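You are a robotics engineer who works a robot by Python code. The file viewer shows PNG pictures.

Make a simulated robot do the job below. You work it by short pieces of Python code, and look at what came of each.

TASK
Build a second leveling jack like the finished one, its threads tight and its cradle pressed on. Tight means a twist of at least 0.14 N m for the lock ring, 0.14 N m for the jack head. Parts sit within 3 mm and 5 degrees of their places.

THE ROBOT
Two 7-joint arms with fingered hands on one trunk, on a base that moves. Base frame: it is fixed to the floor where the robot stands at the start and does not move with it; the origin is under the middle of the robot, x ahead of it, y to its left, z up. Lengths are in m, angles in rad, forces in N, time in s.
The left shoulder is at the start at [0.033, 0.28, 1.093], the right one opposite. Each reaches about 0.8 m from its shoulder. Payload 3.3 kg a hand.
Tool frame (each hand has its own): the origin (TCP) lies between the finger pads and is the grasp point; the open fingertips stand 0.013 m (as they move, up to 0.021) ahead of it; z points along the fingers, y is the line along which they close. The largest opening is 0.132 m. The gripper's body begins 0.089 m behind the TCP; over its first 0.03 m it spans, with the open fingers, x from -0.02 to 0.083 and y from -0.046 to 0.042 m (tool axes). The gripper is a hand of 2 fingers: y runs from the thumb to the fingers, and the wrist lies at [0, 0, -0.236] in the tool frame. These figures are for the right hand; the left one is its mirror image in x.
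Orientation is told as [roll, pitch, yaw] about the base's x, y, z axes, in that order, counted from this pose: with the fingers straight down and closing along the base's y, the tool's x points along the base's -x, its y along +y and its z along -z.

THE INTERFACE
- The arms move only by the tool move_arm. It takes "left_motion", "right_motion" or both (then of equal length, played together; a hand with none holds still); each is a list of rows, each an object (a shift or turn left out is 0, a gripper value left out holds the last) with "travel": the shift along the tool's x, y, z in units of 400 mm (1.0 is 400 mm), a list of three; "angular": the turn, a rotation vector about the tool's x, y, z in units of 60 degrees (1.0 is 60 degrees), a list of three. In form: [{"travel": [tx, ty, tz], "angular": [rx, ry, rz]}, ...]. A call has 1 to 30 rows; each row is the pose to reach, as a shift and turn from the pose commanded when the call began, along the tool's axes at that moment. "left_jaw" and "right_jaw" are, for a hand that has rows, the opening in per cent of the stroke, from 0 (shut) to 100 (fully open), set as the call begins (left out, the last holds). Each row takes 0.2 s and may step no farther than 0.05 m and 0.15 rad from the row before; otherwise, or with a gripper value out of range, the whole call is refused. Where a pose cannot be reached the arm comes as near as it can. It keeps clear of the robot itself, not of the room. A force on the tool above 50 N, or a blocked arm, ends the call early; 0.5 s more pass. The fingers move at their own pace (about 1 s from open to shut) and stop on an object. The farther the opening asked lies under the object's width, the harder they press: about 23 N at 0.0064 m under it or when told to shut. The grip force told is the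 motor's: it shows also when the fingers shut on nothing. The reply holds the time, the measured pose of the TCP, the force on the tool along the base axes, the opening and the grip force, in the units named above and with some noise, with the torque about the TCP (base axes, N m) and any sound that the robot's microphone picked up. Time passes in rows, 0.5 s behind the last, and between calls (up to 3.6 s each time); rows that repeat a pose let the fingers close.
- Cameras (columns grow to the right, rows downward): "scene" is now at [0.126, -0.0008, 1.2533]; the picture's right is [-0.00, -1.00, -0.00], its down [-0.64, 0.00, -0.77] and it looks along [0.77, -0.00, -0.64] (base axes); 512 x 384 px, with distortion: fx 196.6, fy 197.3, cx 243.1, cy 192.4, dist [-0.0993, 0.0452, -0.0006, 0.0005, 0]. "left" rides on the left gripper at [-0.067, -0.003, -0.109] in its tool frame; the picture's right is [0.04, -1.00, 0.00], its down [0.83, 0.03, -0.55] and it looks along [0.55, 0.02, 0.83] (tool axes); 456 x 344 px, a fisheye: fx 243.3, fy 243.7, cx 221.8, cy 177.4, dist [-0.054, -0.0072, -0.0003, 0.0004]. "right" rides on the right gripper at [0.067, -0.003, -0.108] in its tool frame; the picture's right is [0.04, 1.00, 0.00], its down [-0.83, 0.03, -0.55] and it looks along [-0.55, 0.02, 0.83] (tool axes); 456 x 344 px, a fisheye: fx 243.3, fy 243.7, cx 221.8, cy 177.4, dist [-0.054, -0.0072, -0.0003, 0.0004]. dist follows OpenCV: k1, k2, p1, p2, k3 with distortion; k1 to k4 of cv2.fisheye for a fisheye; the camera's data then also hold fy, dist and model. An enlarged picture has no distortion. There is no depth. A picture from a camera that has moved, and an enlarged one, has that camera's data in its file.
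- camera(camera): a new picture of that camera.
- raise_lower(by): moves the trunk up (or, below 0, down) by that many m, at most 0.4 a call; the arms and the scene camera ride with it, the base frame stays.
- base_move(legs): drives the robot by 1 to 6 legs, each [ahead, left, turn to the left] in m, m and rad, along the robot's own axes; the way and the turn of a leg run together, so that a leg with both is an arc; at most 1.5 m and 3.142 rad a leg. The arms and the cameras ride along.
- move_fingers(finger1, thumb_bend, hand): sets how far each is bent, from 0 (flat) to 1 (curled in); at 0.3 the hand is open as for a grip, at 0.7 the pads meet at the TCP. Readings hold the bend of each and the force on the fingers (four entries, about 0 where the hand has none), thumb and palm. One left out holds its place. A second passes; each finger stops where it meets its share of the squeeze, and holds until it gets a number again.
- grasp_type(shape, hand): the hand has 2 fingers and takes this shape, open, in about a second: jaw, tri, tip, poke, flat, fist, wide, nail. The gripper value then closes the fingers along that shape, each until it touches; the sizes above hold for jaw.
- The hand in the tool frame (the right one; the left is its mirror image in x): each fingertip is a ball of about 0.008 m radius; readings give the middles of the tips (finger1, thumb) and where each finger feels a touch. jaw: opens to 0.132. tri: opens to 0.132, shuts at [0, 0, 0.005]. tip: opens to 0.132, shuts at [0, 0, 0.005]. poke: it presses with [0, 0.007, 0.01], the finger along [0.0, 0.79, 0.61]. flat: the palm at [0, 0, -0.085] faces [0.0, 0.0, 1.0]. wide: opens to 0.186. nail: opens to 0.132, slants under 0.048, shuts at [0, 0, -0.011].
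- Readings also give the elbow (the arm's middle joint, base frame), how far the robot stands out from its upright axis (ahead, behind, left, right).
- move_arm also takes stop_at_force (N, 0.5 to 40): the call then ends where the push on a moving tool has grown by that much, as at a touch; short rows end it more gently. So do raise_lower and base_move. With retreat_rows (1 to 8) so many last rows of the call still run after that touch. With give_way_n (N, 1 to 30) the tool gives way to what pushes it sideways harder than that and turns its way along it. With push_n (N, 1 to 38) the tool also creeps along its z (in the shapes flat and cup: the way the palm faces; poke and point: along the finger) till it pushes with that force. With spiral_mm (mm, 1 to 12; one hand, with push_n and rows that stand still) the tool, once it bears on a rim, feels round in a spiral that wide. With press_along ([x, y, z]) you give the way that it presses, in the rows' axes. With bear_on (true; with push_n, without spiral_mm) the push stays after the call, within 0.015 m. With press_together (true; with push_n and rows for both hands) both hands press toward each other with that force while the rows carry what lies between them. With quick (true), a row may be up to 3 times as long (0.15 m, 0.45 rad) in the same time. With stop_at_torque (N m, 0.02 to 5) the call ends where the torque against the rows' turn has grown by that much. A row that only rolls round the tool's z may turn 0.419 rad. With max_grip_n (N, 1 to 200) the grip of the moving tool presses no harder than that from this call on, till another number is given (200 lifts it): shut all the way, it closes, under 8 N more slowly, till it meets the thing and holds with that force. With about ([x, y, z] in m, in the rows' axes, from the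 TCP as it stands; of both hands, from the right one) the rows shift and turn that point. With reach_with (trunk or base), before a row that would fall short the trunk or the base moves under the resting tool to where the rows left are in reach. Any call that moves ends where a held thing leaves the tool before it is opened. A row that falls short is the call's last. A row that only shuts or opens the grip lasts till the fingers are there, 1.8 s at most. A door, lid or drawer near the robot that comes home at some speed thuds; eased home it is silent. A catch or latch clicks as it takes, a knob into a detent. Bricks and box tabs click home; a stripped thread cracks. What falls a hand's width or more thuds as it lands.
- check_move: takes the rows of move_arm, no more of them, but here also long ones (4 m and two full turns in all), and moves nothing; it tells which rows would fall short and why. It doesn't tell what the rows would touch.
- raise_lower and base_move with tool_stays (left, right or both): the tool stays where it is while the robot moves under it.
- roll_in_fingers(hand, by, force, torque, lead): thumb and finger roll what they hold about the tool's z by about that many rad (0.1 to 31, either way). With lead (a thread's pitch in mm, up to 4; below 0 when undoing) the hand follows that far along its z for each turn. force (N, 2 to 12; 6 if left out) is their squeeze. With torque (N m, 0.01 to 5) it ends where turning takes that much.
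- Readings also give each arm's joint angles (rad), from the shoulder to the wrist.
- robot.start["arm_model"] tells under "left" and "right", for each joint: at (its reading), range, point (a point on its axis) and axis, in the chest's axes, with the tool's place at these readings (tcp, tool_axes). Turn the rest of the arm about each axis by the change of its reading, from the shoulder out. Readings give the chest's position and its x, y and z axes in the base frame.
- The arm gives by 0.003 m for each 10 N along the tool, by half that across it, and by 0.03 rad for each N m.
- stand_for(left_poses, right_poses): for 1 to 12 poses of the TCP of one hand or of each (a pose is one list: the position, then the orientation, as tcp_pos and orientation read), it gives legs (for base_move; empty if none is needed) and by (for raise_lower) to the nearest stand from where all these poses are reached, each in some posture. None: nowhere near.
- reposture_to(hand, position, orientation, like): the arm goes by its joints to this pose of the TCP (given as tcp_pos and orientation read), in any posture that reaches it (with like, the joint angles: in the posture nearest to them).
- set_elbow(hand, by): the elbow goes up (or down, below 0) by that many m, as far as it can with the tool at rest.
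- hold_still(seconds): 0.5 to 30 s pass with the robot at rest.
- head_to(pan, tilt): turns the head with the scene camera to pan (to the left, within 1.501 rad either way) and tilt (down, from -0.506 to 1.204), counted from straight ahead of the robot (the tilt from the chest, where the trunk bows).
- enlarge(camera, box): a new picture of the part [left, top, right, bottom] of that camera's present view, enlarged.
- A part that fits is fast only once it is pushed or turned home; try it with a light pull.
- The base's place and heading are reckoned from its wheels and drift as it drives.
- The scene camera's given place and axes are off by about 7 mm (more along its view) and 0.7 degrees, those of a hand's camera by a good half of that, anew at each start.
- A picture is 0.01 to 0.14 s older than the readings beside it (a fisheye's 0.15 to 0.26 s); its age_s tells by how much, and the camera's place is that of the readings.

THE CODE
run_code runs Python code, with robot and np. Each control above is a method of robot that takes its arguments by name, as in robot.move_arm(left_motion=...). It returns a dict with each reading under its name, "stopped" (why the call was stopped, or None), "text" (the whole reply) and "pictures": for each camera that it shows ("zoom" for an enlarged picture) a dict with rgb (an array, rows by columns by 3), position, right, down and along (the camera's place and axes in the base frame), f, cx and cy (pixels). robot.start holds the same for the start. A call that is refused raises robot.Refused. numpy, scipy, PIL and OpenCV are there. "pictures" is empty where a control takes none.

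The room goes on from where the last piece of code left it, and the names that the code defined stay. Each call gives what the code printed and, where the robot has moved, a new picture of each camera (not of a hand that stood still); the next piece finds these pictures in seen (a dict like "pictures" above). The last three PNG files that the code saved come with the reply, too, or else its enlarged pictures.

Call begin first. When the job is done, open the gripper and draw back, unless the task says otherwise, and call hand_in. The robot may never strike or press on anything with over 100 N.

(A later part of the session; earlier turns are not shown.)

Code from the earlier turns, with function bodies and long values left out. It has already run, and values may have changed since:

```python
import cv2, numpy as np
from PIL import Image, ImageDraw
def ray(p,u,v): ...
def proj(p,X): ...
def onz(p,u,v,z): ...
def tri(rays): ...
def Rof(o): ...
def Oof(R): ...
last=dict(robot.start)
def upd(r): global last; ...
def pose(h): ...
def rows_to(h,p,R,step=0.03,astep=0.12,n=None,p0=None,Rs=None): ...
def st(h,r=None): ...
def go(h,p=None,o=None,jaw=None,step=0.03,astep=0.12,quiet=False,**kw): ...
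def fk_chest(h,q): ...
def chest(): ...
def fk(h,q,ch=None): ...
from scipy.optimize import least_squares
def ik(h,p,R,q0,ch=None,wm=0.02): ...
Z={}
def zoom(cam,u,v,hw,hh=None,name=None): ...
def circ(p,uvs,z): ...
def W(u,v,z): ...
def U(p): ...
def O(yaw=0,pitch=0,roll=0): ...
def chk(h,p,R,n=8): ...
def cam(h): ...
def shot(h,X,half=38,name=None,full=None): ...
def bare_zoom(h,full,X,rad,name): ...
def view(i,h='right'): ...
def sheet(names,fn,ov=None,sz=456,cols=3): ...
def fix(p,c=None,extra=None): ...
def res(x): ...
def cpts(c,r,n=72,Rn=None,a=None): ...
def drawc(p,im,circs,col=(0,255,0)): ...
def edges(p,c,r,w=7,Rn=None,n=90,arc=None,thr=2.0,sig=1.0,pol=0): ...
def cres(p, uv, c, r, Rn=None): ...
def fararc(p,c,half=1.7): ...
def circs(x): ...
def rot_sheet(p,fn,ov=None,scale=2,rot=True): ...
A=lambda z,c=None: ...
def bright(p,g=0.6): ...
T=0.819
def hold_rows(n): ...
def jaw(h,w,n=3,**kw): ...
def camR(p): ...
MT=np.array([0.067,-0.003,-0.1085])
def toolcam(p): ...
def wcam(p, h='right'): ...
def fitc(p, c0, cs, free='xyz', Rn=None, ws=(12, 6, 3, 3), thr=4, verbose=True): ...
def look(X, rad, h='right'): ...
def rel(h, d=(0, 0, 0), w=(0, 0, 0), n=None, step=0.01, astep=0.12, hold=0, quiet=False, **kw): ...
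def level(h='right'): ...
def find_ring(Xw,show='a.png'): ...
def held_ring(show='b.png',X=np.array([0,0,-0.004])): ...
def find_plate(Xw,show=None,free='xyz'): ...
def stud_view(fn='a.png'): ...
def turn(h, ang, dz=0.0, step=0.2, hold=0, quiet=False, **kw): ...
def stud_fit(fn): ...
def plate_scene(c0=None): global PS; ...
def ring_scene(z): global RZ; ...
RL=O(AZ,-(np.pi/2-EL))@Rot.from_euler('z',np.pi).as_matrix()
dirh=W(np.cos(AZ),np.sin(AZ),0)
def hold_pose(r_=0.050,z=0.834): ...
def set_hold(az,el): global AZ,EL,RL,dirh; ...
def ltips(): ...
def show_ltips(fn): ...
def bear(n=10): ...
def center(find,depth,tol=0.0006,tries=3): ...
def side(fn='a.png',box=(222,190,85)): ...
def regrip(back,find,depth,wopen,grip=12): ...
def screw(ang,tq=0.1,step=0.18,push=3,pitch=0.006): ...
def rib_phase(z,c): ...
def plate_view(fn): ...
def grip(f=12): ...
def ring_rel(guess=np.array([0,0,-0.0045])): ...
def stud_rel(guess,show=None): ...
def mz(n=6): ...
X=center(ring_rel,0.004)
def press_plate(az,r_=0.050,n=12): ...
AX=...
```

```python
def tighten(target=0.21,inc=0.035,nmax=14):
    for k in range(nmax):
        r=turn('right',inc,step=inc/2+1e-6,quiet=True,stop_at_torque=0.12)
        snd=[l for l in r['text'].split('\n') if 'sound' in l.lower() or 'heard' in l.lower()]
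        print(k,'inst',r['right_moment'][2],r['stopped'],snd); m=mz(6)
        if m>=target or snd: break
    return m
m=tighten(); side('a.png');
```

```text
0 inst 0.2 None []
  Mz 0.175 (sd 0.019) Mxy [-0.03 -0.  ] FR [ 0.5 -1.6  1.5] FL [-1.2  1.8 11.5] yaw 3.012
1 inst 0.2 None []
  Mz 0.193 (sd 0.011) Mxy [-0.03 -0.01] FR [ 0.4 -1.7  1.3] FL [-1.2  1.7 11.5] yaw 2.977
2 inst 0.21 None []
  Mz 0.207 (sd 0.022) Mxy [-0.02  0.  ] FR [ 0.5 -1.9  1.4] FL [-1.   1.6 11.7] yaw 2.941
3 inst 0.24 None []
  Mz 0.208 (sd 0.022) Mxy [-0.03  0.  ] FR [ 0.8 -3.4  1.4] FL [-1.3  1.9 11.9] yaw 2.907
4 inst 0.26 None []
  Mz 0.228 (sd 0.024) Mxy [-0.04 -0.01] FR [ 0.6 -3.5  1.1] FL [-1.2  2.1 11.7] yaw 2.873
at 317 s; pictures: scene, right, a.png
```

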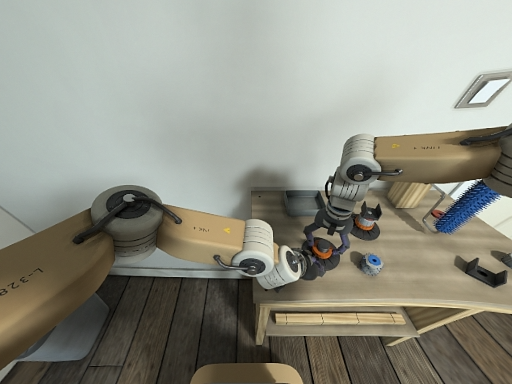

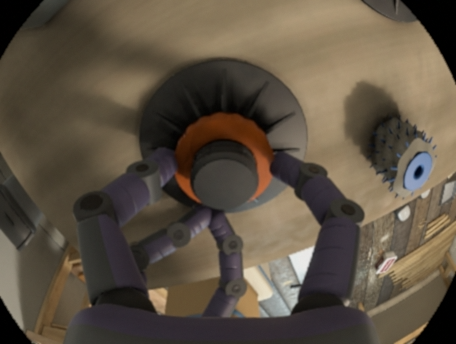

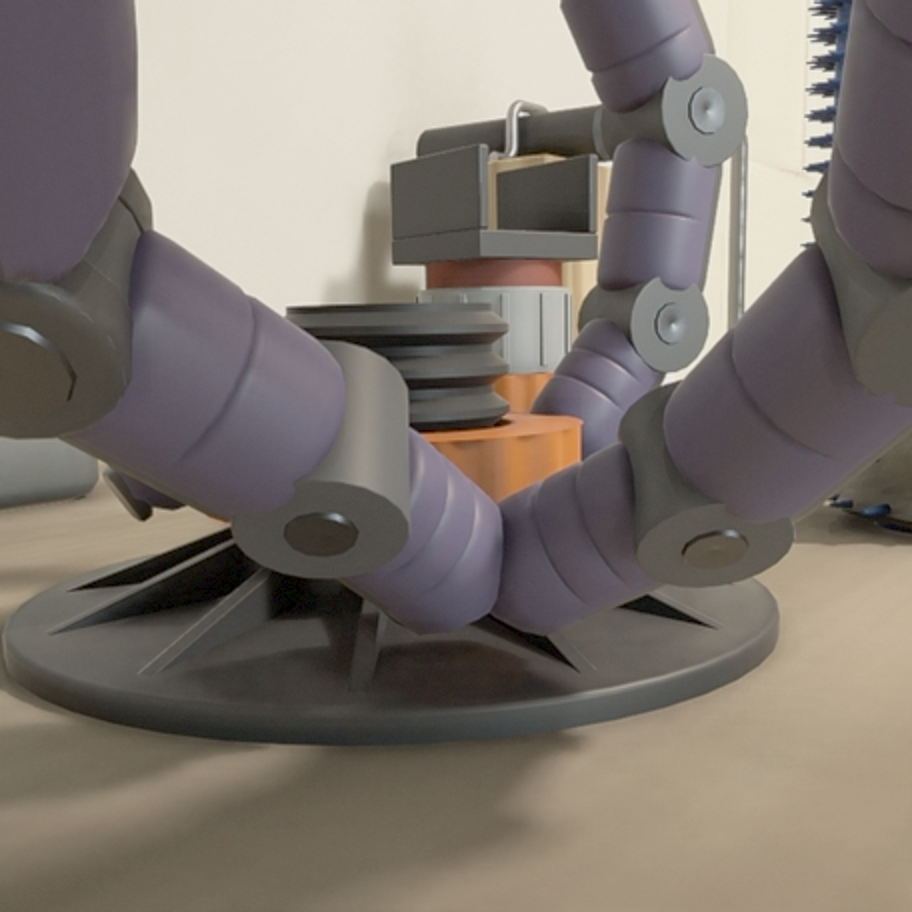

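```python
print(last['right_touch'],last['right_finger forces'])
turn('right',-0.03,step=0.02); mz(3)
rel('left',[0,0,0.006],n=3,quiet=True)
rel('left',np.r_[-dirh[:2]*0.07,0.012],n=7,hold=1)
jaw('left',0.07,3)
rel('right',[0,0,0.003],n=3,hold=1); mz(3)
d=np.array([0.5825,0.1757])-pose('right')[0][:2]
rel('right',np.r_[d,0],[0,0,0.65],n=14,hold=1,stop_at_force=5)
rel('right',[0,0,-0.006],n=8,stop_at_force=2.0)
jaw('right',0.070,4)
X=ring_rel(); AX=(X+pose('right')[0])[:2]; print('axis',AX,'ring top',(X+pose('right')[0])[2])
rel('right',[0,0,0.07],step=0.015,hold=1)
zl=side('a.png',(222,190,60)); ph=plate_view('b.png')
```

```text
[[-0.0011, 0.0301, 0.005], [0.0006, -0.0275, 0.004]] [17.8, 0.0, 0.0, 0.0, 14.1, 0.0]
right pos [0.6022 0.1708 0.8527] ori [-0.001 -0.002  2.894] F [0.5, -0.8, 0.0] M [-0.03, -0.02, 0.08] w 0.0523 gf 15.6 q [1.826, 0.398, -2.075, 1.532, -1.162, 0.218, -1.546] stopped: None
  Mz 0.100 (sd 0.008) Mxy [-0.04 -0.01] FR [ 0.1 -1.8  0.1] FL [-1.2  2.  11.6] yaw 2.895
left pos [0.5019 0.2408 0.8547] ori [0.003 0.804 2.443] F [-0.1, -0.6, 0.1] M [-0.01, 0.03, 0.0] w 0.0001 gf 10.1 q [1.475, -0.126, -1.902, 1.751, -0.651, -0.777, 0.637] stopped: None
left w 0.0697 gf 0.1 tips [[-0.0003, 0.0431, 0.0056], [0.0, -0.0436, 0.0045]] ff [0.0, 0.1, 0.1, 0.0, 0.0, 0.1] F [-0.3, -0.2, 0.3] None
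right pos [0.6044 0.1713 0.8546] ori [-0.001  0.     2.892] F [0.6, 0.9, -0.8] M [0.03, -0.04, 0.0] w 0.0519 gf 15.8 q [1.831, 0.396, -2.072, 1.534, -1.168, 0.222, -1.543] stopped: None
  Mz -0.013 (sd 0.012) Mxy [-0.01  0.  ] FR [-0.  -0.1 -0.8] FL [ 0.1 -0.2 -0.1] yaw 2.892
right pos [0.5809 0.175  0.8547] ori [-0.003  0.    -2.739] F [0.0, -0.6, -0.7] M [0.03, 0.01, 0.02] w 0.0519 gf 16.3 q [1.885, 0.398, -2.136, 1.669, -1.094, 0.215, -2.075] stopped: None
right pos [0.5816 0.1757 0.852 ] ori [-0.003  0.    -2.74 ] F [0.0, -1.2, -0.3] M [0.02, -0.01, -0.02] w 0.0519 gf 16.2 q [1.878, 0.394, -2.138, 1.663, -1.091, 0.211, -2.075] stopped: stopped in row 7 (right hand): the force on the tool changed by as much as was asked; the commanded pose now lies on the row's line, as far along as the tool got
right w 0.0695 gf 0.1 tips [[-0.0001, 0.0433, 0.005], [0.0001, -0.0438, 0.0048]] ff [0.1, 0.0, 0.0, 0.0, 0.0, 0.0] F [-0.3, 0.0, 0.2] None
axis [0.581  0.1753] ring top 0.8480463497686438
right pos [0.5808 0.1766 0.9231] ori [-0.003  0.    -2.74 ] F [-0.7, 1.0, -0.3] M [0.03, -0.01, -0.02] w 0.0695 gf 0.1 q [2.032, 0.415, -2.073, 1.705, -1.199, 0.346, -2.065] stopped: None
rib phase -7.6 hold azimuth 140.0
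at 334 s; pictures: scene, right, left, a.png, b.png
```

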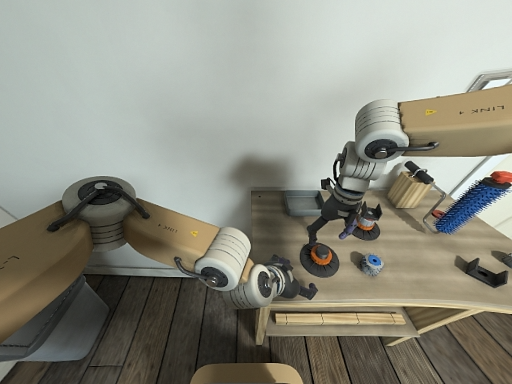

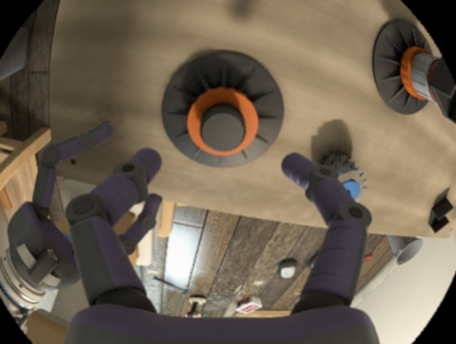

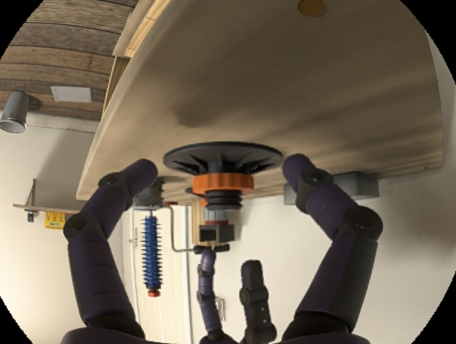

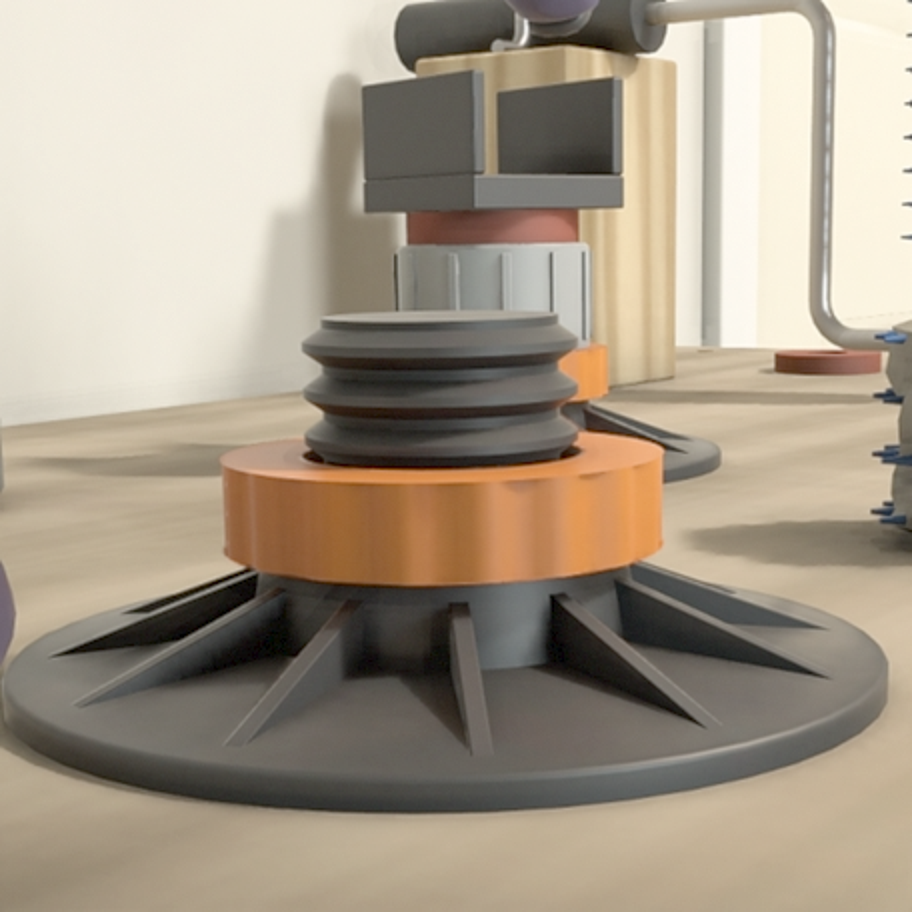

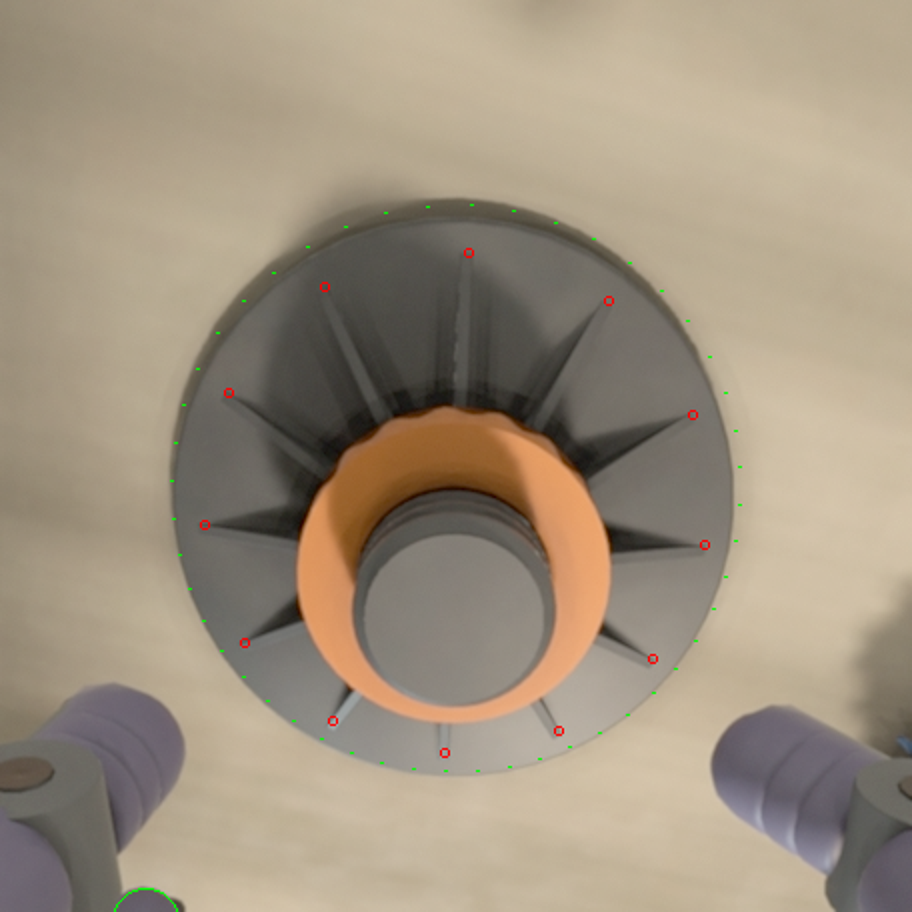

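```python
rel('left',np.r_[-dirh[:2]*0.03,0.07],step=0.02)
go('left',W(0.47,0.45,1.02),O(1.9,0,0))
go('right',W(0.52,0.0,1.03),O(1.9))
go('right',W(0.52,0.0,1.03),O(0))
h1=fix(Z['head1']);HD=circ(h1,[(154,255),(235,176),(327,255),(245,337)],T+0.027);print('head',HD,U(HD[0]));HD=HD[0]
print('pin',circ(h1,[(207,280),(232,258),(257,281),(232,304)],T+0.042))
w1=fix(Z['wash1']);WS=circ(w1,[(171,230),(233,182),(297,230),(233,279)],T+0.008);print('washer',WS,U(WS[0]),circ(w1,[(209,231),(233,213),(257,231),(233,250)],T+0.008));WS=WS[0]
c1=fix(Z['crad1']);CR=circ(c1,[(186,224),(214,195),(244,224),(214,255)],T+0.008);print('cradle',CR,U(CR[0]));CR=CR[0]
for uv in [(110,245),(252,131),(199,358),(341,262)]: print(onz(c1,*uv,T+0.035))
print('roller',U([0.752,-0.215,1.07]))
c,C=chest(); print(U(c))
for u_,v_,dz in [(0.19,-0.2,0),(0.2,-0.25,0),(0.22,-0.25,-0.05),(0.22,-0.22,-0.1)]:
    ch=(W(u_+0.012,v_,c[2]+dz),C)
    for n,p in [('head',HD),('wash',WS),('crad',CR)]:
        q,e,a,el=ik('right',p,O(),last['right_joint angles'],ch); print(u_,v_,dz,n,q.round(2),round(e,4),round(a,3),U(el).round(2))
```

```text
left pos [0.4794 0.2603 0.9248] ori [0.004 0.805 2.444] F [0.4, 0.4, 0.1] M [0.02, -0.01, 0.01] w 0.0697 gf 0.1 q [1.613, -0.082, -1.709, 1.984, -1.012, -0.756, 0.96] stopped: None
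left pos [0.3645 0.5387 1.0195] ori [0.004 0.    2.111] F [-0.3, 0.2, -0.7] M [0.02, 0.0, -0.03] w 0.0697 gf 0.1 q [2.328, 0.452, -1.794, 2.258, -1.22, 0.567, 0.585] stopped: None
right pos [0.511  0.1108 1.0293] ori [0.001 0.002 2.11 ] F [0.1, 0.0, 0.7] M [0.01, 0.01, 0.0] w 0.0695 gf 0.1 q [2.47, 0.649, -2.103, 2.107, -1.267, 0.59, -0.524] stopped: None
right pos [0.5073 0.1054 1.0305] ori [0.    0.    0.206] F [-0.3, 0.2, 0.4] M [0.01, -0.01, 0.05] w 0.0695 gf 0.0 q [2.487, 0.663, -2.115, 2.129, -1.26, 0.592, 1.386] stopped: None
head (array([ 0.673 , -0.3702,  0.846 ]), np.float64(0.0486), np.float64(0.0002)) [ 0.5816 -0.5018  0.846 ]
pin (array([ 0.6735, -0.3705,  0.861 ]), np.float64(0.0136), np.float64(0.0001))
washer (array([ 0.8486, -0.2847,  0.827 ]), np.float64(0.0439), np.float64(0.0001)) [ 0.7711 -0.4546  0.827 ] (array([ 0.8487, -0.2851,  0.827 ]), np.float64(0.0167), np.float64(0.0001))
cradle (array([ 0.6188, -0.2637,  0.827 ]), np.float64(0.0173), np.float64(0.0002)) [ 0.5507 -0.3863  0.827 ]
[ 0.6238 -0.2955  0.854 ]
[ 0.5856 -0.2676  0.854 ]
[ 0.6493 -0.2616  0.854 ]
[ 0.6128 -0.2322  0.854 ]
roller [ 0.691  -0.3663  1.07  ]
[0.1954 0.2705 1.1823]
0.19 -0.2 0 head [ 1.86  0.69 -2.12  1.8  -1.16  0.11  1.1 ] 0.0 0.0 [ 0.46 -0.64  1.23]
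0.19 -0.2 0 wash [ 1.59 -0.02 -2.57  0.42 -0.94  0.84  0.77] 0.0164 0.054 [ 0.51 -0.46  1.16]
0.19 -0.2 0 crad [ 1.79  0.37 -2.08  1.88 -1.1   0.04  1.48] 0.0 0.0 [ 0.5  -0.56  1.22]
0.2 -0.25 0 head [ 1.86  0.56 -2.11  1.86 -1.13  0.1   1.27] 0.0 0.0 [ 0.49 -0.66  1.23]
0.2 -0.25 0 wash [ 1.6  -0.11 -2.57  0.43 -0.94  0.84  0.86] 0.0137 0.045 [ 0.52 -0.48  1.16]
0.2 -0.25 0 crad [ 1.79  0.21 -2.07  1.84 -1.09  0.06  1.61] 0.0 0.0 [ 0.52 -0.56  1.22]
0.22 -0.25 -0.05 head [ 2.03  0.59 -2.13  2.02 -1.15  0.2   1.38] 0.0 0.0 [ 0.49 -0.67  1.23]
0.22 -0.25 -0.05 wash [ 1.72 -0.11 -2.57  0.51 -1.04  0.91  0.83] 0.002 0.007 [ 0.54 -0.48  1.14]
0.22 -0.25 -0.05 crad [ 1.96  0.23 -2.05  2.   -1.08  0.16  1.74] 0.0 0.0 [ 0.53 -0.57  1.22]
0.22 -0.22 -0.1 head [ 2.21  0.67 -2.17  2.04 -1.19  0.34  1.3 ] 0.0 0.0 [ 0.46 -0.66  1.21]
0.22 -0.22 -0.1 wash [ 1.84 -0.05 -2.57  0.56 -1.13  0.96  0.72] 0.0017 0.006 [ 0.54 -0.47  1.13]
0.22 -0.22 -0.1 crad [ 2.12  0.34 -2.04  2.1  -1.09  0.29  1.72] 0.0 0.0 [ 0.5  -0.57  1.21]
at 345 s; pictures: scene, right, left
```

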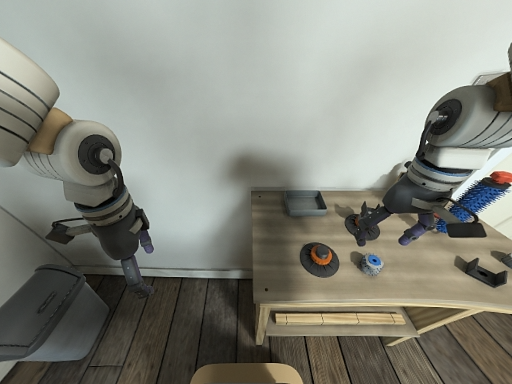

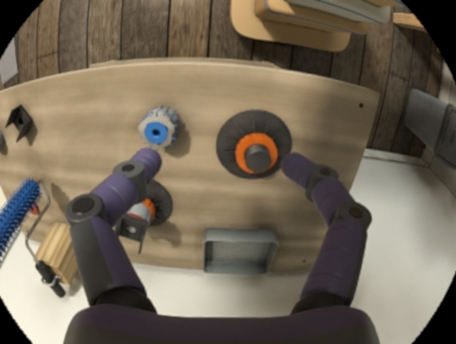

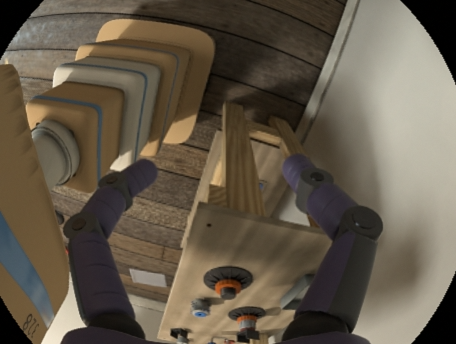

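```python
def drive(legs,**kw):
    r=upd(robot.base_move(legs=legs,**kw)); print('drive',r['stopped'],r['robot x, y, heading'],'table',U(np.r_[last['robot x, y, heading'][:2],0])[:2]); return r
drive([[0,-0.44,-0.012]])
st('right'); print(U(pose('right')[0]))
p=fix(cam('right')); im=drawc(p,Image.fromarray(p['rgb']),[(HD,0.0243),(WS,0.022),(CR,0.009)]); im.resize((912,688),Image.BICUBIC).save('a.png')
```

```text
drive None [0.2211, -0.1332, 0.211] table [ 0.1887 -0.1762]
right pos [ 0.5987 -0.3365  1.0305] ori [-0.001  0.     0.2  ] F [-0.3, 0.1, -0.1] M [0.01, 0.03, 0.0] w 0.0695 gf 0.1 q [2.485, 0.663, -2.115, 2.129, -1.26, 0.592, 1.381] stopped: None
[ 0.5159 -0.4534  1.0305]
at 348 s; pictures: scene, right, left, a.png
```

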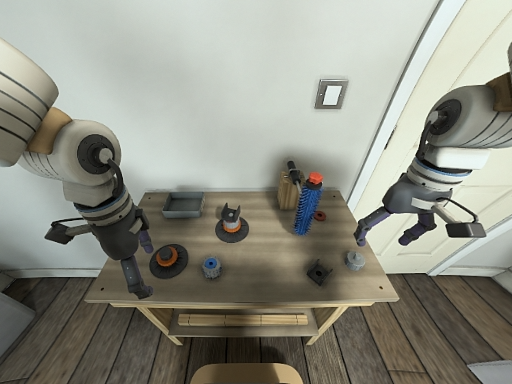

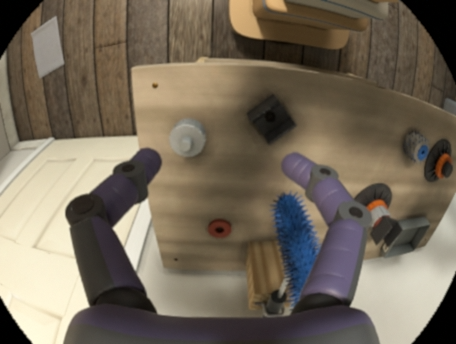

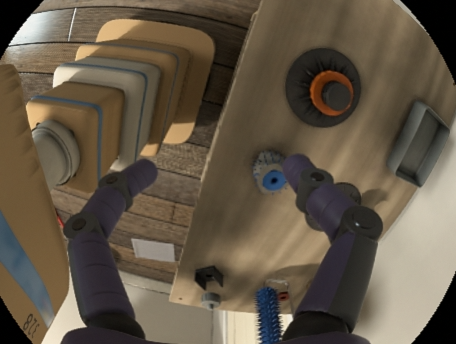

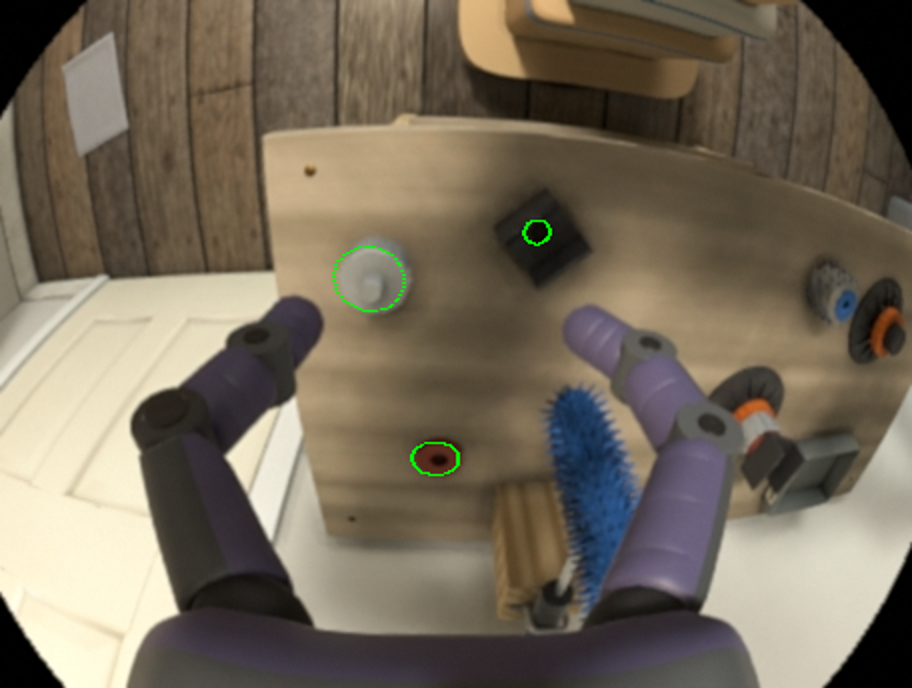

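```python
R_H=0.0243; R_PIN=0.0068
def head_rel(X,show=None,free='xyz',ws=(25,12,6,3),R=None):
    z=look(X,0.030); c=fitc(z,X,[(0,R or R_H,True)],ws=ws,free=free,verbose=False)
    if show: rot_sheet(z,show,[(c,R or R_H),(c+[0,0,0.015],R_PIN),(c-[0,0,0.027],R or R_H)],rot=False,scale=2)
    return c,z
HV=[]
for pp,R in [(np.r_[HD[:2],0.94]+W(-0.06,0,0),O(0)),(np.r_[HD[:2],0.91],O(0))]:
    go('right',pp,R,jaw=60); upd(robot.hold_still(seconds=0.5))
    X=HD-pose('right')[0]; c,z=head_rel(X,'a.png' if not HV else 'b.png',free='xy'); print(c+pose('right')[0]); HV.append((z,pose('right')[0],c))
```

```text
right pos [ 0.6134 -0.3813  0.938 ] ori [ 0.001 -0.002  0.209] F [0.3, -0.4, -1.0] M [0.0, -0.02, -0.04] w 0.0775 gf 0.0 q [2.297, 0.806, -2.267, 2.155, -1.183, 0.295, 1.246] stopped: None
[ 0.674  -0.3666  0.846 ]
right pos [ 0.673  -0.3695  0.9117] ori [0.    0.004 0.206] F [-0.4, 0.3, -0.2] M [0.02, 0.01, -0.01] w 0.0775 gf 0.0 q [2.115, 0.696, -2.241, 1.824, -1.164, 0.297, 1.061] stopped: None
[ 0.6736 -0.3658  0.846 ]
at 351 s; pictures: scene, right, a.png, b.png
```

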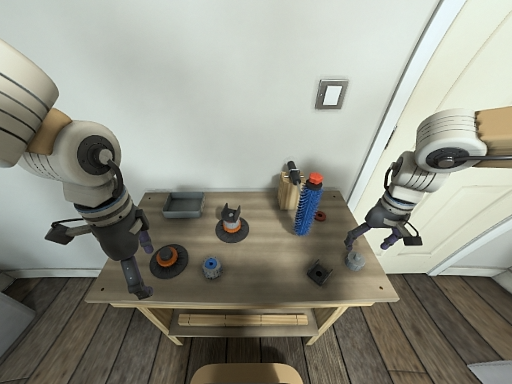

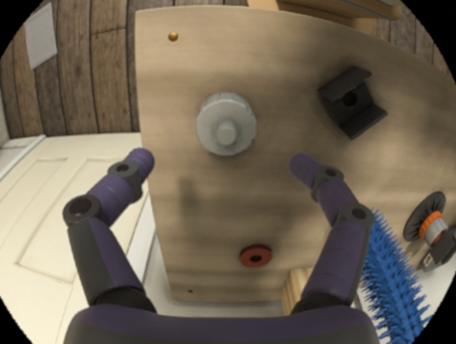

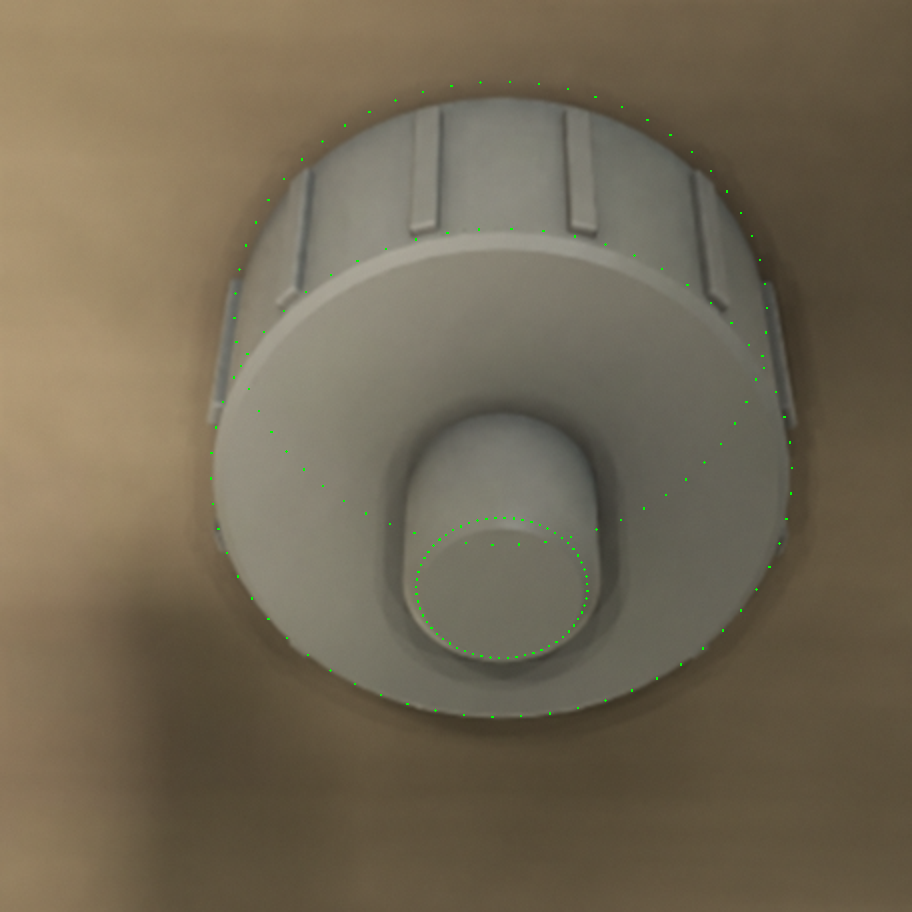

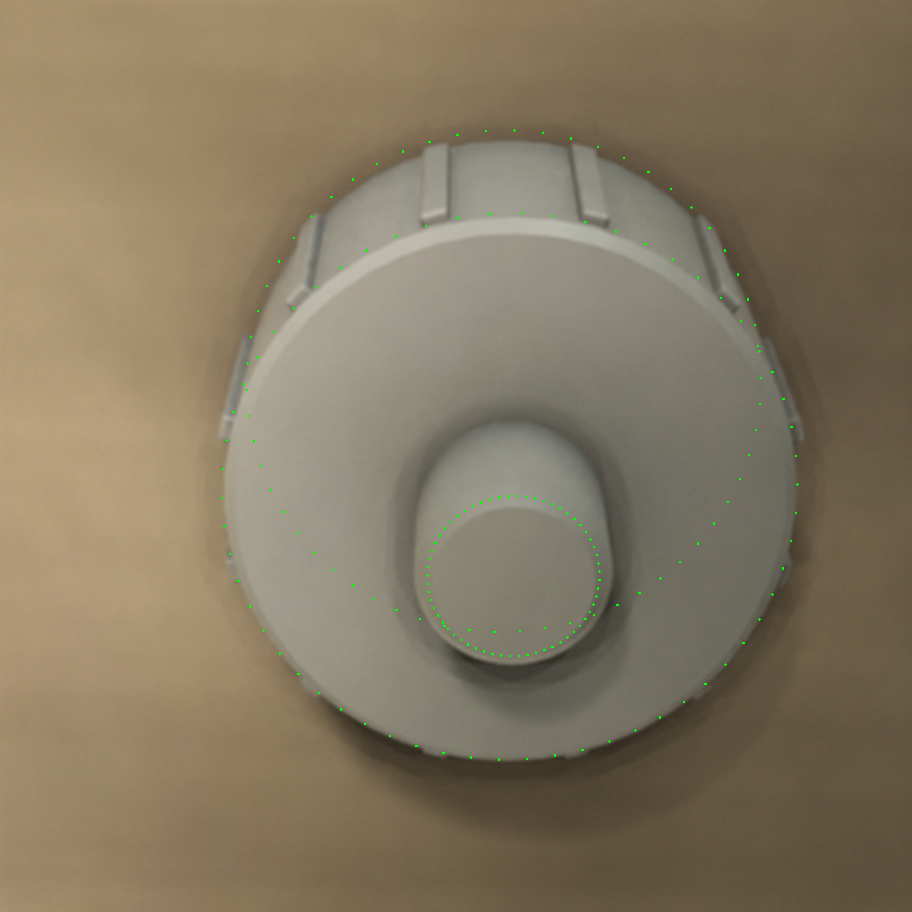

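```python
# joint fit of: centre (abs), radius of silhouette, radius of top face, pin height, pin top radius
y=np.r_[0.6738,-0.3662,0.845,0.024,0.0231,0.016,0.0067]
for w in (6,4,3):
    E=[]
    for z,pc,_ in HV:
        c=y[:3]-pc; a,b=fararc(z,c,1.5); a2,b2=fararc(z,c,1.2)
        E.append([edges(z,c-[0,0,0.001],y[3],w,arc=(a,b),thr=2),edges(z,c,y[4],min(w,3),arc=(a2+np.pi,b2+np.pi),thr=1.5,pol=1),edges(z,c+[0,0,y[5]],y[6],min(w,3),thr=1.0,pol=1)])
    def f(y):
        o=[]
        for (z,pc,_),e in zip(HV,E):
            c=y[:3]-pc; o+=[cres(z,e[0],c-[0,0,0.001],y[3]),cres(z,e[1],c,y[4]),cres(z,e[2],c+[0,0,y[5]],y[6])]
        return np.concatenate(o)
    s=least_squares(f,y,loss='soft_l1',x_scale=1e-3); y=s.x; print(y,np.median(abs(s.fun)),[[len(k) for k in e] for e in E])
R_H,R_HT,H_PIN,R_PIN=y[3:]; HD=y[:3].copy()
def head_fit(X,show=None,tilt=False,ws=(20,10,5,3)):
    z=look(X+[0,0,0.003],0.031); a,b=fararc(z,X,1.2)
    c=fitc(z,X,[(-0.001,R_H,(a,b))],ws=ws[:2],free='xy',verbose=False,thr=2)
    out=fitc(z,c,[(-0.001,R_H,(a-0.1,b+0.1)),(0,R_HT,(a+np.pi,b+np.pi),1),(H_PIN,R_PIN,False,1)],ws=(6,4,3,2),free='xyzt' if tilt else 'xyz',thr=1.0,verbose=tilt)
    c,Rn=out if tilt else (out,np.eye(3))
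    if show: rot_sheet(z,show,[(c-Rn[:,2]*0.001,R_H,Rn),(c+Rn[:,2]*H_PIN,R_PIN,Rn)],rot=False,scale=1)
    return (c,Rn) if tilt else c
X=head_fit(HD-pose('right')[0]); print(X)
rel('right',[X[0],X[1],X[2]+0.025],level(),hold=1,stop_at_force=4)
X=head_fit(HD-pose('right')[0],'a.png'); print(X,X+pose('right')[0])
```

```text
[ 0.6744 -0.366   0.846   0.0239  0.0236  0.0142  0.0067] 0.3478036145660591 [[26, 11, 24], [36, 29, 22]]
[ 0.6747 -0.3658  0.8466  0.0236  0.0239  0.0133  0.0066] 0.5285178404404799 [[40, 30, 26], [69, 63, 34]]
[ 0.6746 -0.3658  0.847   0.0235  0.0239  0.0132  0.0066] 0.6636862958112002 [[57, 50, 30], [74, 70, 47]]
[ 0.0017  0.0039 -0.0647]
right pos [ 0.6743 -0.3683  0.8715] ori [0.    0.002 0.206] F [-0.3, 0.0, -0.3] M [-0.03, 0.03, 0.0] w 0.0775 gf 0.0 q [1.991, 0.698, -2.215, 1.796, -1.131, 0.204, 1.052] stopped: None
[-0.0026  0.0007 -0.0223] [ 0.6717 -0.3676  0.8492]
at 353 s; pictures: scene, right, a.png
```

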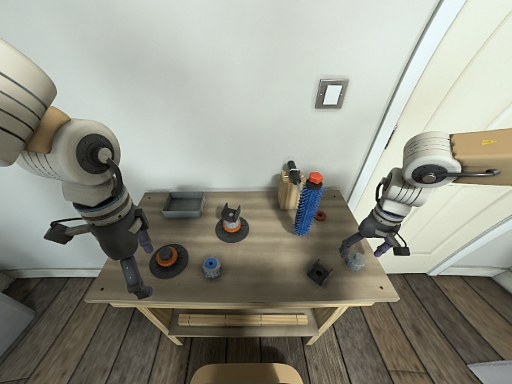

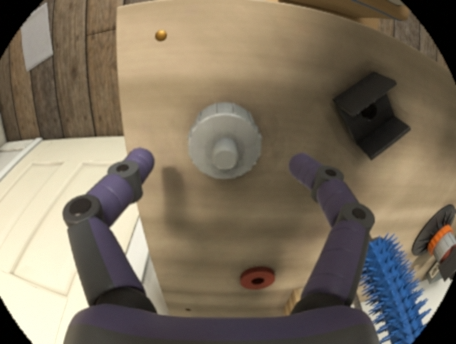

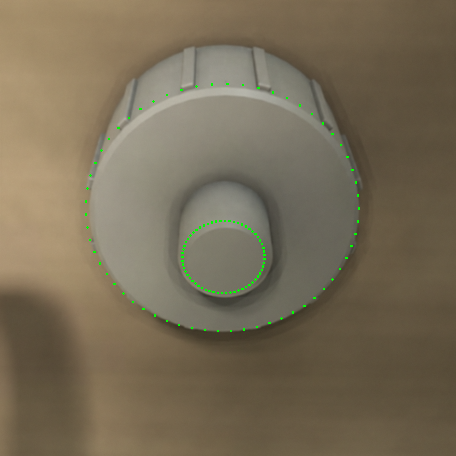

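```python
pts=[dict(c1=[(214,470),(790,480),(500,717),(300,651),(700,653),(500,232)],c2=[(500,250)],c3=[(500,529),(417,592),(586,594)],c4=[(404,585),(601,588),(500,662)],c5=[(500,98)]),
     dict(c1=[(225,495),(796,490),(508,761),(510,218)],c2=[(510,235)],c3=[(513,506),(429,582),(598,584),(512,658)],c4=[(415,570),(613,572),(512,665)],c5=[(510,141)])]
def f(y):
    o=[]
    for k,((z,pc,_),P) in enumerate(zip(HV,pts)):
        c=y[:3]-pc+(y[9:12] if k else 0)
        for n,dz,r_ in [('c1',-0.001,y[3]),('c2',0,y[4]),('c3',y[5],y[6]),('c4',y[5]-0.001,y[7]),('c5',-y[8],y[3])]:
            o.append(cres(z,(np.array(P[n])+0.5)/2-0.5,c+[0,0,dz],r_))
    return np.r_[np.concatenate(o),y[9:12]/0.0014,(y[2]-y[8]-0.819)/0.0015]
s=least_squares(f,np.r_[0.6738,-0.3662,0.845,0.024,0.023,0.016,0.0067,0.008,0.026,0,0,0],x_scale=1e-3);y=s.x;print(y,s.fun.round(1))
HD=y[:3].copy();R_H,R_HT,H_PIN,R_PT,R_PIN,H_H=y[3:9]
def head_fit(X,show=None,tilt=False,ws=(20,10)):
    z=look(X+[0,0,0.003],0.031); a,b=fararc(z,X,1.25)
    c=fitc(z,X,[(-0.001,R_H,(a,b))],ws=ws,free='xy',verbose=False,thr=2)
    cs=[(-0.001,R_H,(a-0.15,b+0.15)),(-0.001,R_H,(a+np.pi+0.3,b+np.pi-0.3),-1),(H_PIN-0.001,R_PIN,(a-0.2,b+0.2),-1)]
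    out=fitc(z,c,cs,ws=(6,4,3,2),free='xyzt' if tilt else 'xyz',thr=1.0,verbose=tilt)
    c,Rn=out if tilt else (out,np.eye(3))
    if show: rot_sheet(z,show,[(c-Rn[:,2]*0.001,R_H,Rn),(c+Rn[:,2]*(H_PIN-0.001),R_PIN,Rn)],rot=False,scale=2)
    return (c,Rn) if tilt else c
X=head_fit(HD-pose('right')[0],'a.png'); print(X,X+pose('right')[0]); head_fit(X,None,True)
```

```text
[ 0.6754 -0.3662  0.8452  0.0244  0.0234  0.0145  0.0066  0.0078  0.0258 -0.001   0.0007  0.0001] [ 0.6  0.3  0.5 -0.6 -0.5 -0.4 -0.1  1.8 -1.1 -0.4 -0.3 -0.6  1.9  0.2  0.4  0.  -0.2 -0.1  0.1  1.1 -0.8 -0.4  0.3 -0.5 -0.7  0.8 -0.2 -0.7  0.5  0.1  0.2]
[ 0.0008  0.002  -0.0292] [ 0.6751 -0.3663  0.8423]
fit [ 0.0009  0.002  -0.0295] n [64, 69, 70] med 0.2 ('normal', array([-0.0082, -0.004 ,  1.    ]))
at 353 s; pictures: a.png
```

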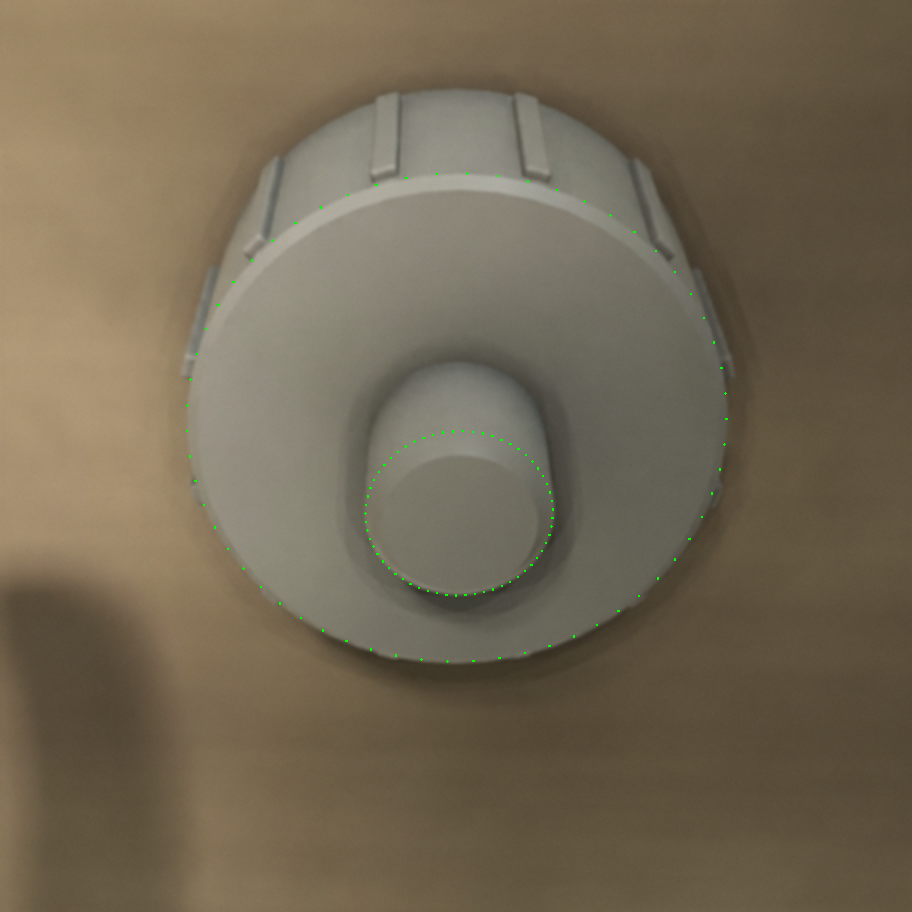

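```python
res_=[]
for yaw in [0,np.pi/2,np.pi]:
    go('right',np.r_[HD[:2],0.885],O(yaw),quiet=True); upd(robot.hold_still(seconds=0.5))
    pc,Rc=pose('right'); p=cam('right'); pc2=p['position']-Rc@MT; pcm=(pc+pc2)/2
    X=head_fit(HD-pc); cpos=wcam(p)['position']; d=X-cpos
    res_.append((pcm+cpos,d)); print(yaw,X+pcm)
# common scale k of the model: centre = cam + k*d
A_=np.concatenate([np.c_[np.eye(3),-d[:,None]] for o,d in res_]);b_=np.concatenate([o for o,d in res_])
sol=np.linalg.lstsq(A_,b_,rcond=None)[0]; print(sol,(A_@sol-b_).round(4))
go('right',np.r_[HD[:2],0.885],O(np.pi/2),quiet=True);go('right',np.r_[HD[:2],0.885],O(0))
```

```text
0 [ 0.6748 -0.3658  0.8454]
1.5707963267948966 [ 0.6759 -0.3664  0.8455]
3.141592653589793 [ 0.6764 -0.3652  0.8454]
[ 0.6756 -0.3655  0.8435  1.0125] [ 0.      0.      0.     -0.0001 -0.     -0.0001  0.     -0.      0.0001]
right pos [ 0.6759 -0.3684  0.8839] ori [0.003 0.    0.203] F [0.2, 0.3, 0.6] M [0.02, 0.02, -0.02] w 0.0775 gf 0.1 q [1.925, 0.745, -2.032, 1.78, -1.29, 0.18, 1.012] stopped: None
at 368 s; pictures: scene, right, 604_zoom.png, 609_zoom.png, 614_zoom.png
```

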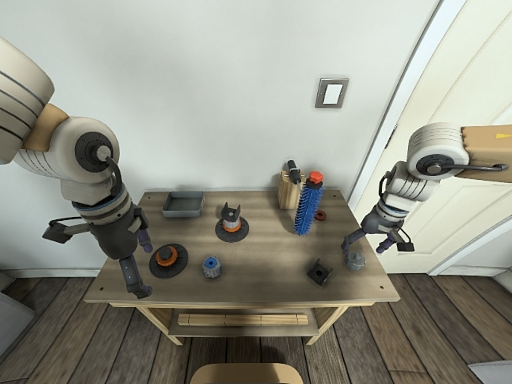

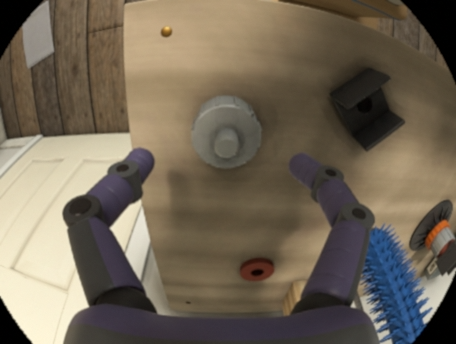

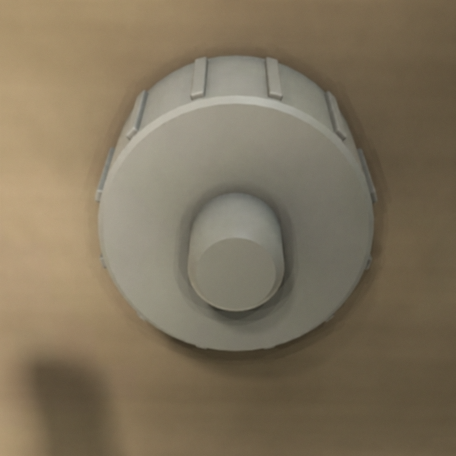

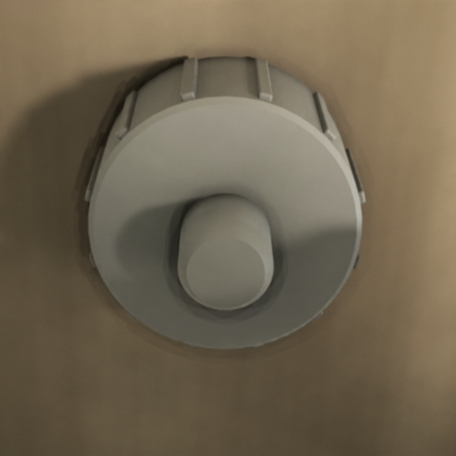

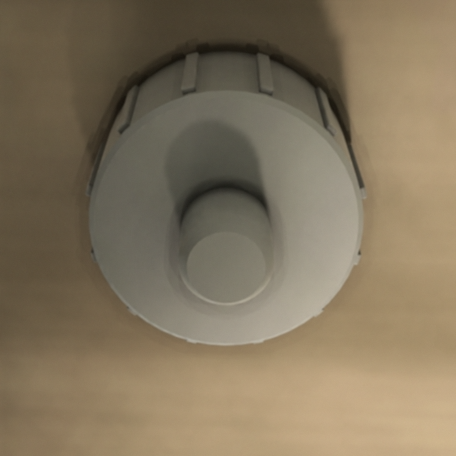

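```python
k=1.008; R_H,R_HT,H_PIN,R_PT,R_PIN,H_H=[k*v for v in (R_H,R_HT,H_PIN,R_PT,R_PIN,H_H)]
HD=np.array([0.6756,-0.3655,0.8445])
X=head_fit(HD-pose('right')[0]); rel('right',X-[0,0,-0.012],level(),hold=1,stop_at_force=3)
X=head_fit(np.array([0,0,-0.012])); print(X,X+pose('right')[0])
if np.linalg.norm(X[:2])<0.004:
    r=rel('right',X-[0,0,0.0065],hold=1,step=0.004,stop_at_force=2.5)
    jaw('right',0.060,3)
    X=center(lambda:head_fit(np.array([0,0,0.0065]),'a.png'),-0.0065)
```

```text
right pos [ 0.6736 -0.3652  0.8547] ori [-0.008  0.003  0.208] F [0.3, 0.8, -0.9] M [-0.04, -0.04, 0.0] w 0.0775 gf 0.1 q [1.84, 0.721, -2.059, 1.752, -1.223, 0.115, 1.014] stopped: None
[ 0.0016  0.     -0.0119] [ 0.6752 -0.3652  0.8428]
right pos [ 0.6774 -0.3653  0.8371] ori [-0.008  0.003  0.208] F [-0.2, -0.2, 0.0] M [-0.03, -0.04, 0.01] w 0.0775 gf 0.1 q [1.791, 0.709, -2.068, 1.716, -1.189, 0.087, 0.993] stopped: None
right w 0.0596 gf 0.0 tips [[0.0, 0.0374, 0.0049], [0.0, -0.0378, 0.004]] ff [0.1, 0.1, 0.0, 0.1, 0.1, 0.0] F [-0.1, 0.7, -1.1] None
  centred [-0.5  0.2  6.2] level [0.003 0.007 0.   ] tcp z 0.8378
at 374 s; pictures: scene, right, a.png
```

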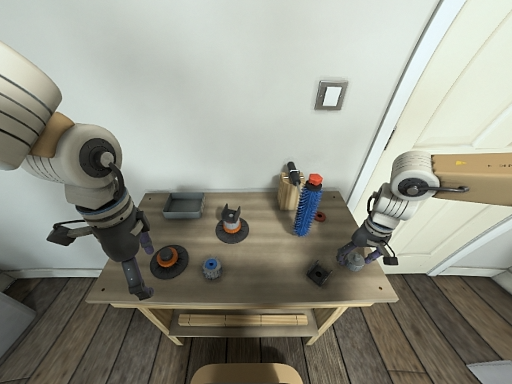

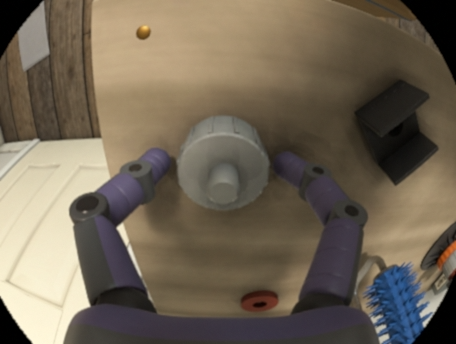

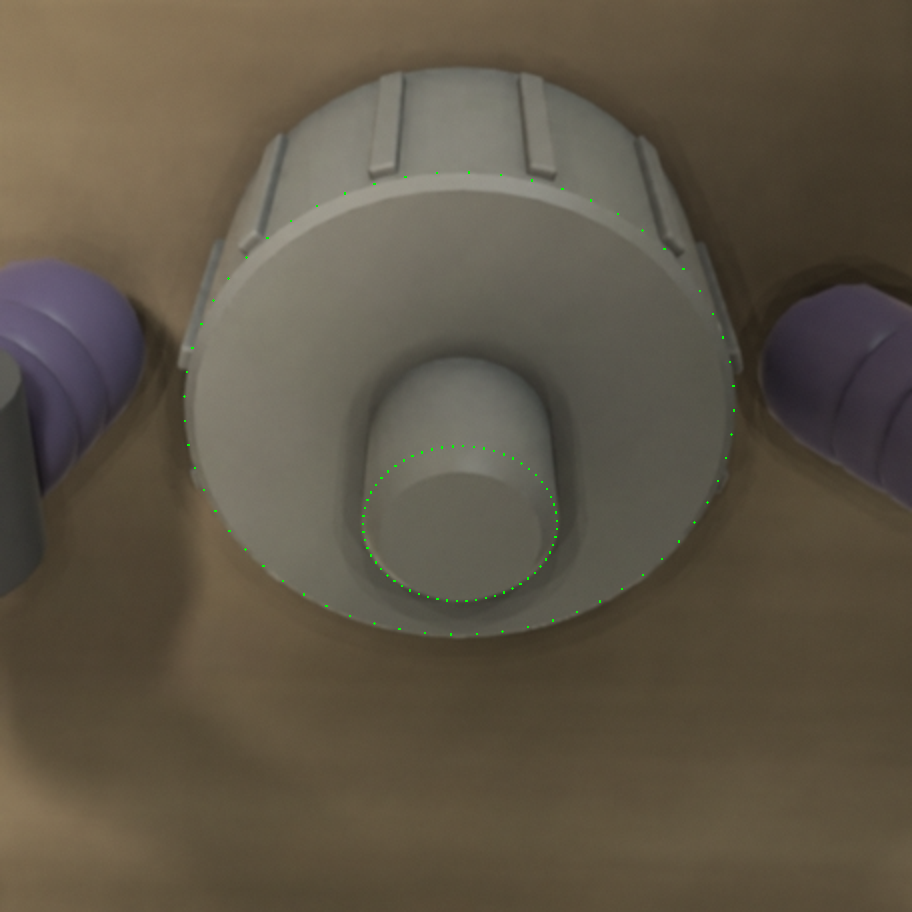

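```python
head_fit(X,None,True)
grip(16)
rel('right',[0,0,0.02],n=5,hold=1)
c,Rn=head_fit(np.array([0,0,0.006]),'a.png',True); Rc=pose('right')[1]; HC=Rc.T@c; HN=Rc.T@Rn[:,2]; print('in tool',HC,HN,last['right_touch'])
go('right',np.r_[pose('right')[0][:2],0.96],O(0),step=0.02)
go('right',W(0.52,-0.45,1.02),O(0),step=0.02)
```

```text
fit [-0.0003  0.0002  0.0061] n [65, 59, 70] med 0.2 ('normal', array([-0.014 , -0.0066,  0.9999]))
right pos [ 0.6763 -0.3656  0.838 ] ori [-0.004 -0.006  0.206] F [0.1, -0.6, -0.4] M [0.0, 0.0, 0.0] w 0.0429 gf 15.9 q [1.794, 0.719, -2.065, 1.737, -1.189, 0.075, 1.002] stopped: None
right pos [ 0.6752 -0.3652  0.8583] ori [-0.004 -0.006  0.206] F [-1.0, 0.5, -0.7] M [0.0, -0.01, 0.01] w 0.043 gf 16.5 q [1.838, 0.728, -2.046, 1.756, -1.23, 0.108, 1.011] stopped: None
fit [-0.0003  0.0007  0.0066] n [61, 28, 70] med 0.17 ('normal', array([-0.0148, -0.0047,  0.9999]))
in tool [ 0.0001  0.0007 -0.0066] [ 0.0095 -0.0056 -0.9999] [[0.0001, 0.0258, 0.0049], [0.0001, -0.023, 0.0035]]
right pos [ 0.6762 -0.3646  0.9607] ori [0.004 0.001 0.214] F [-0.4, -0.1, -0.1] M [-0.02, 0.04, 0.01] w 0.043 gf 16.1 q [2.183, 0.7, -2.128, 1.794, -1.316, 0.391, 1.019] stopped: None
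right pos [ 0.601  -0.3325  1.0183] ori [-0.001  0.002  0.207] F [-1.0, -0.7, -0.8] M [-0.05, 0.06, -0.01] w 0.043 gf 15.4 q [2.428, 0.668, -2.098, 2.124, -1.264, 0.546, 1.375] stopped: None
at 381 s; pictures: scene, right, a.png
```

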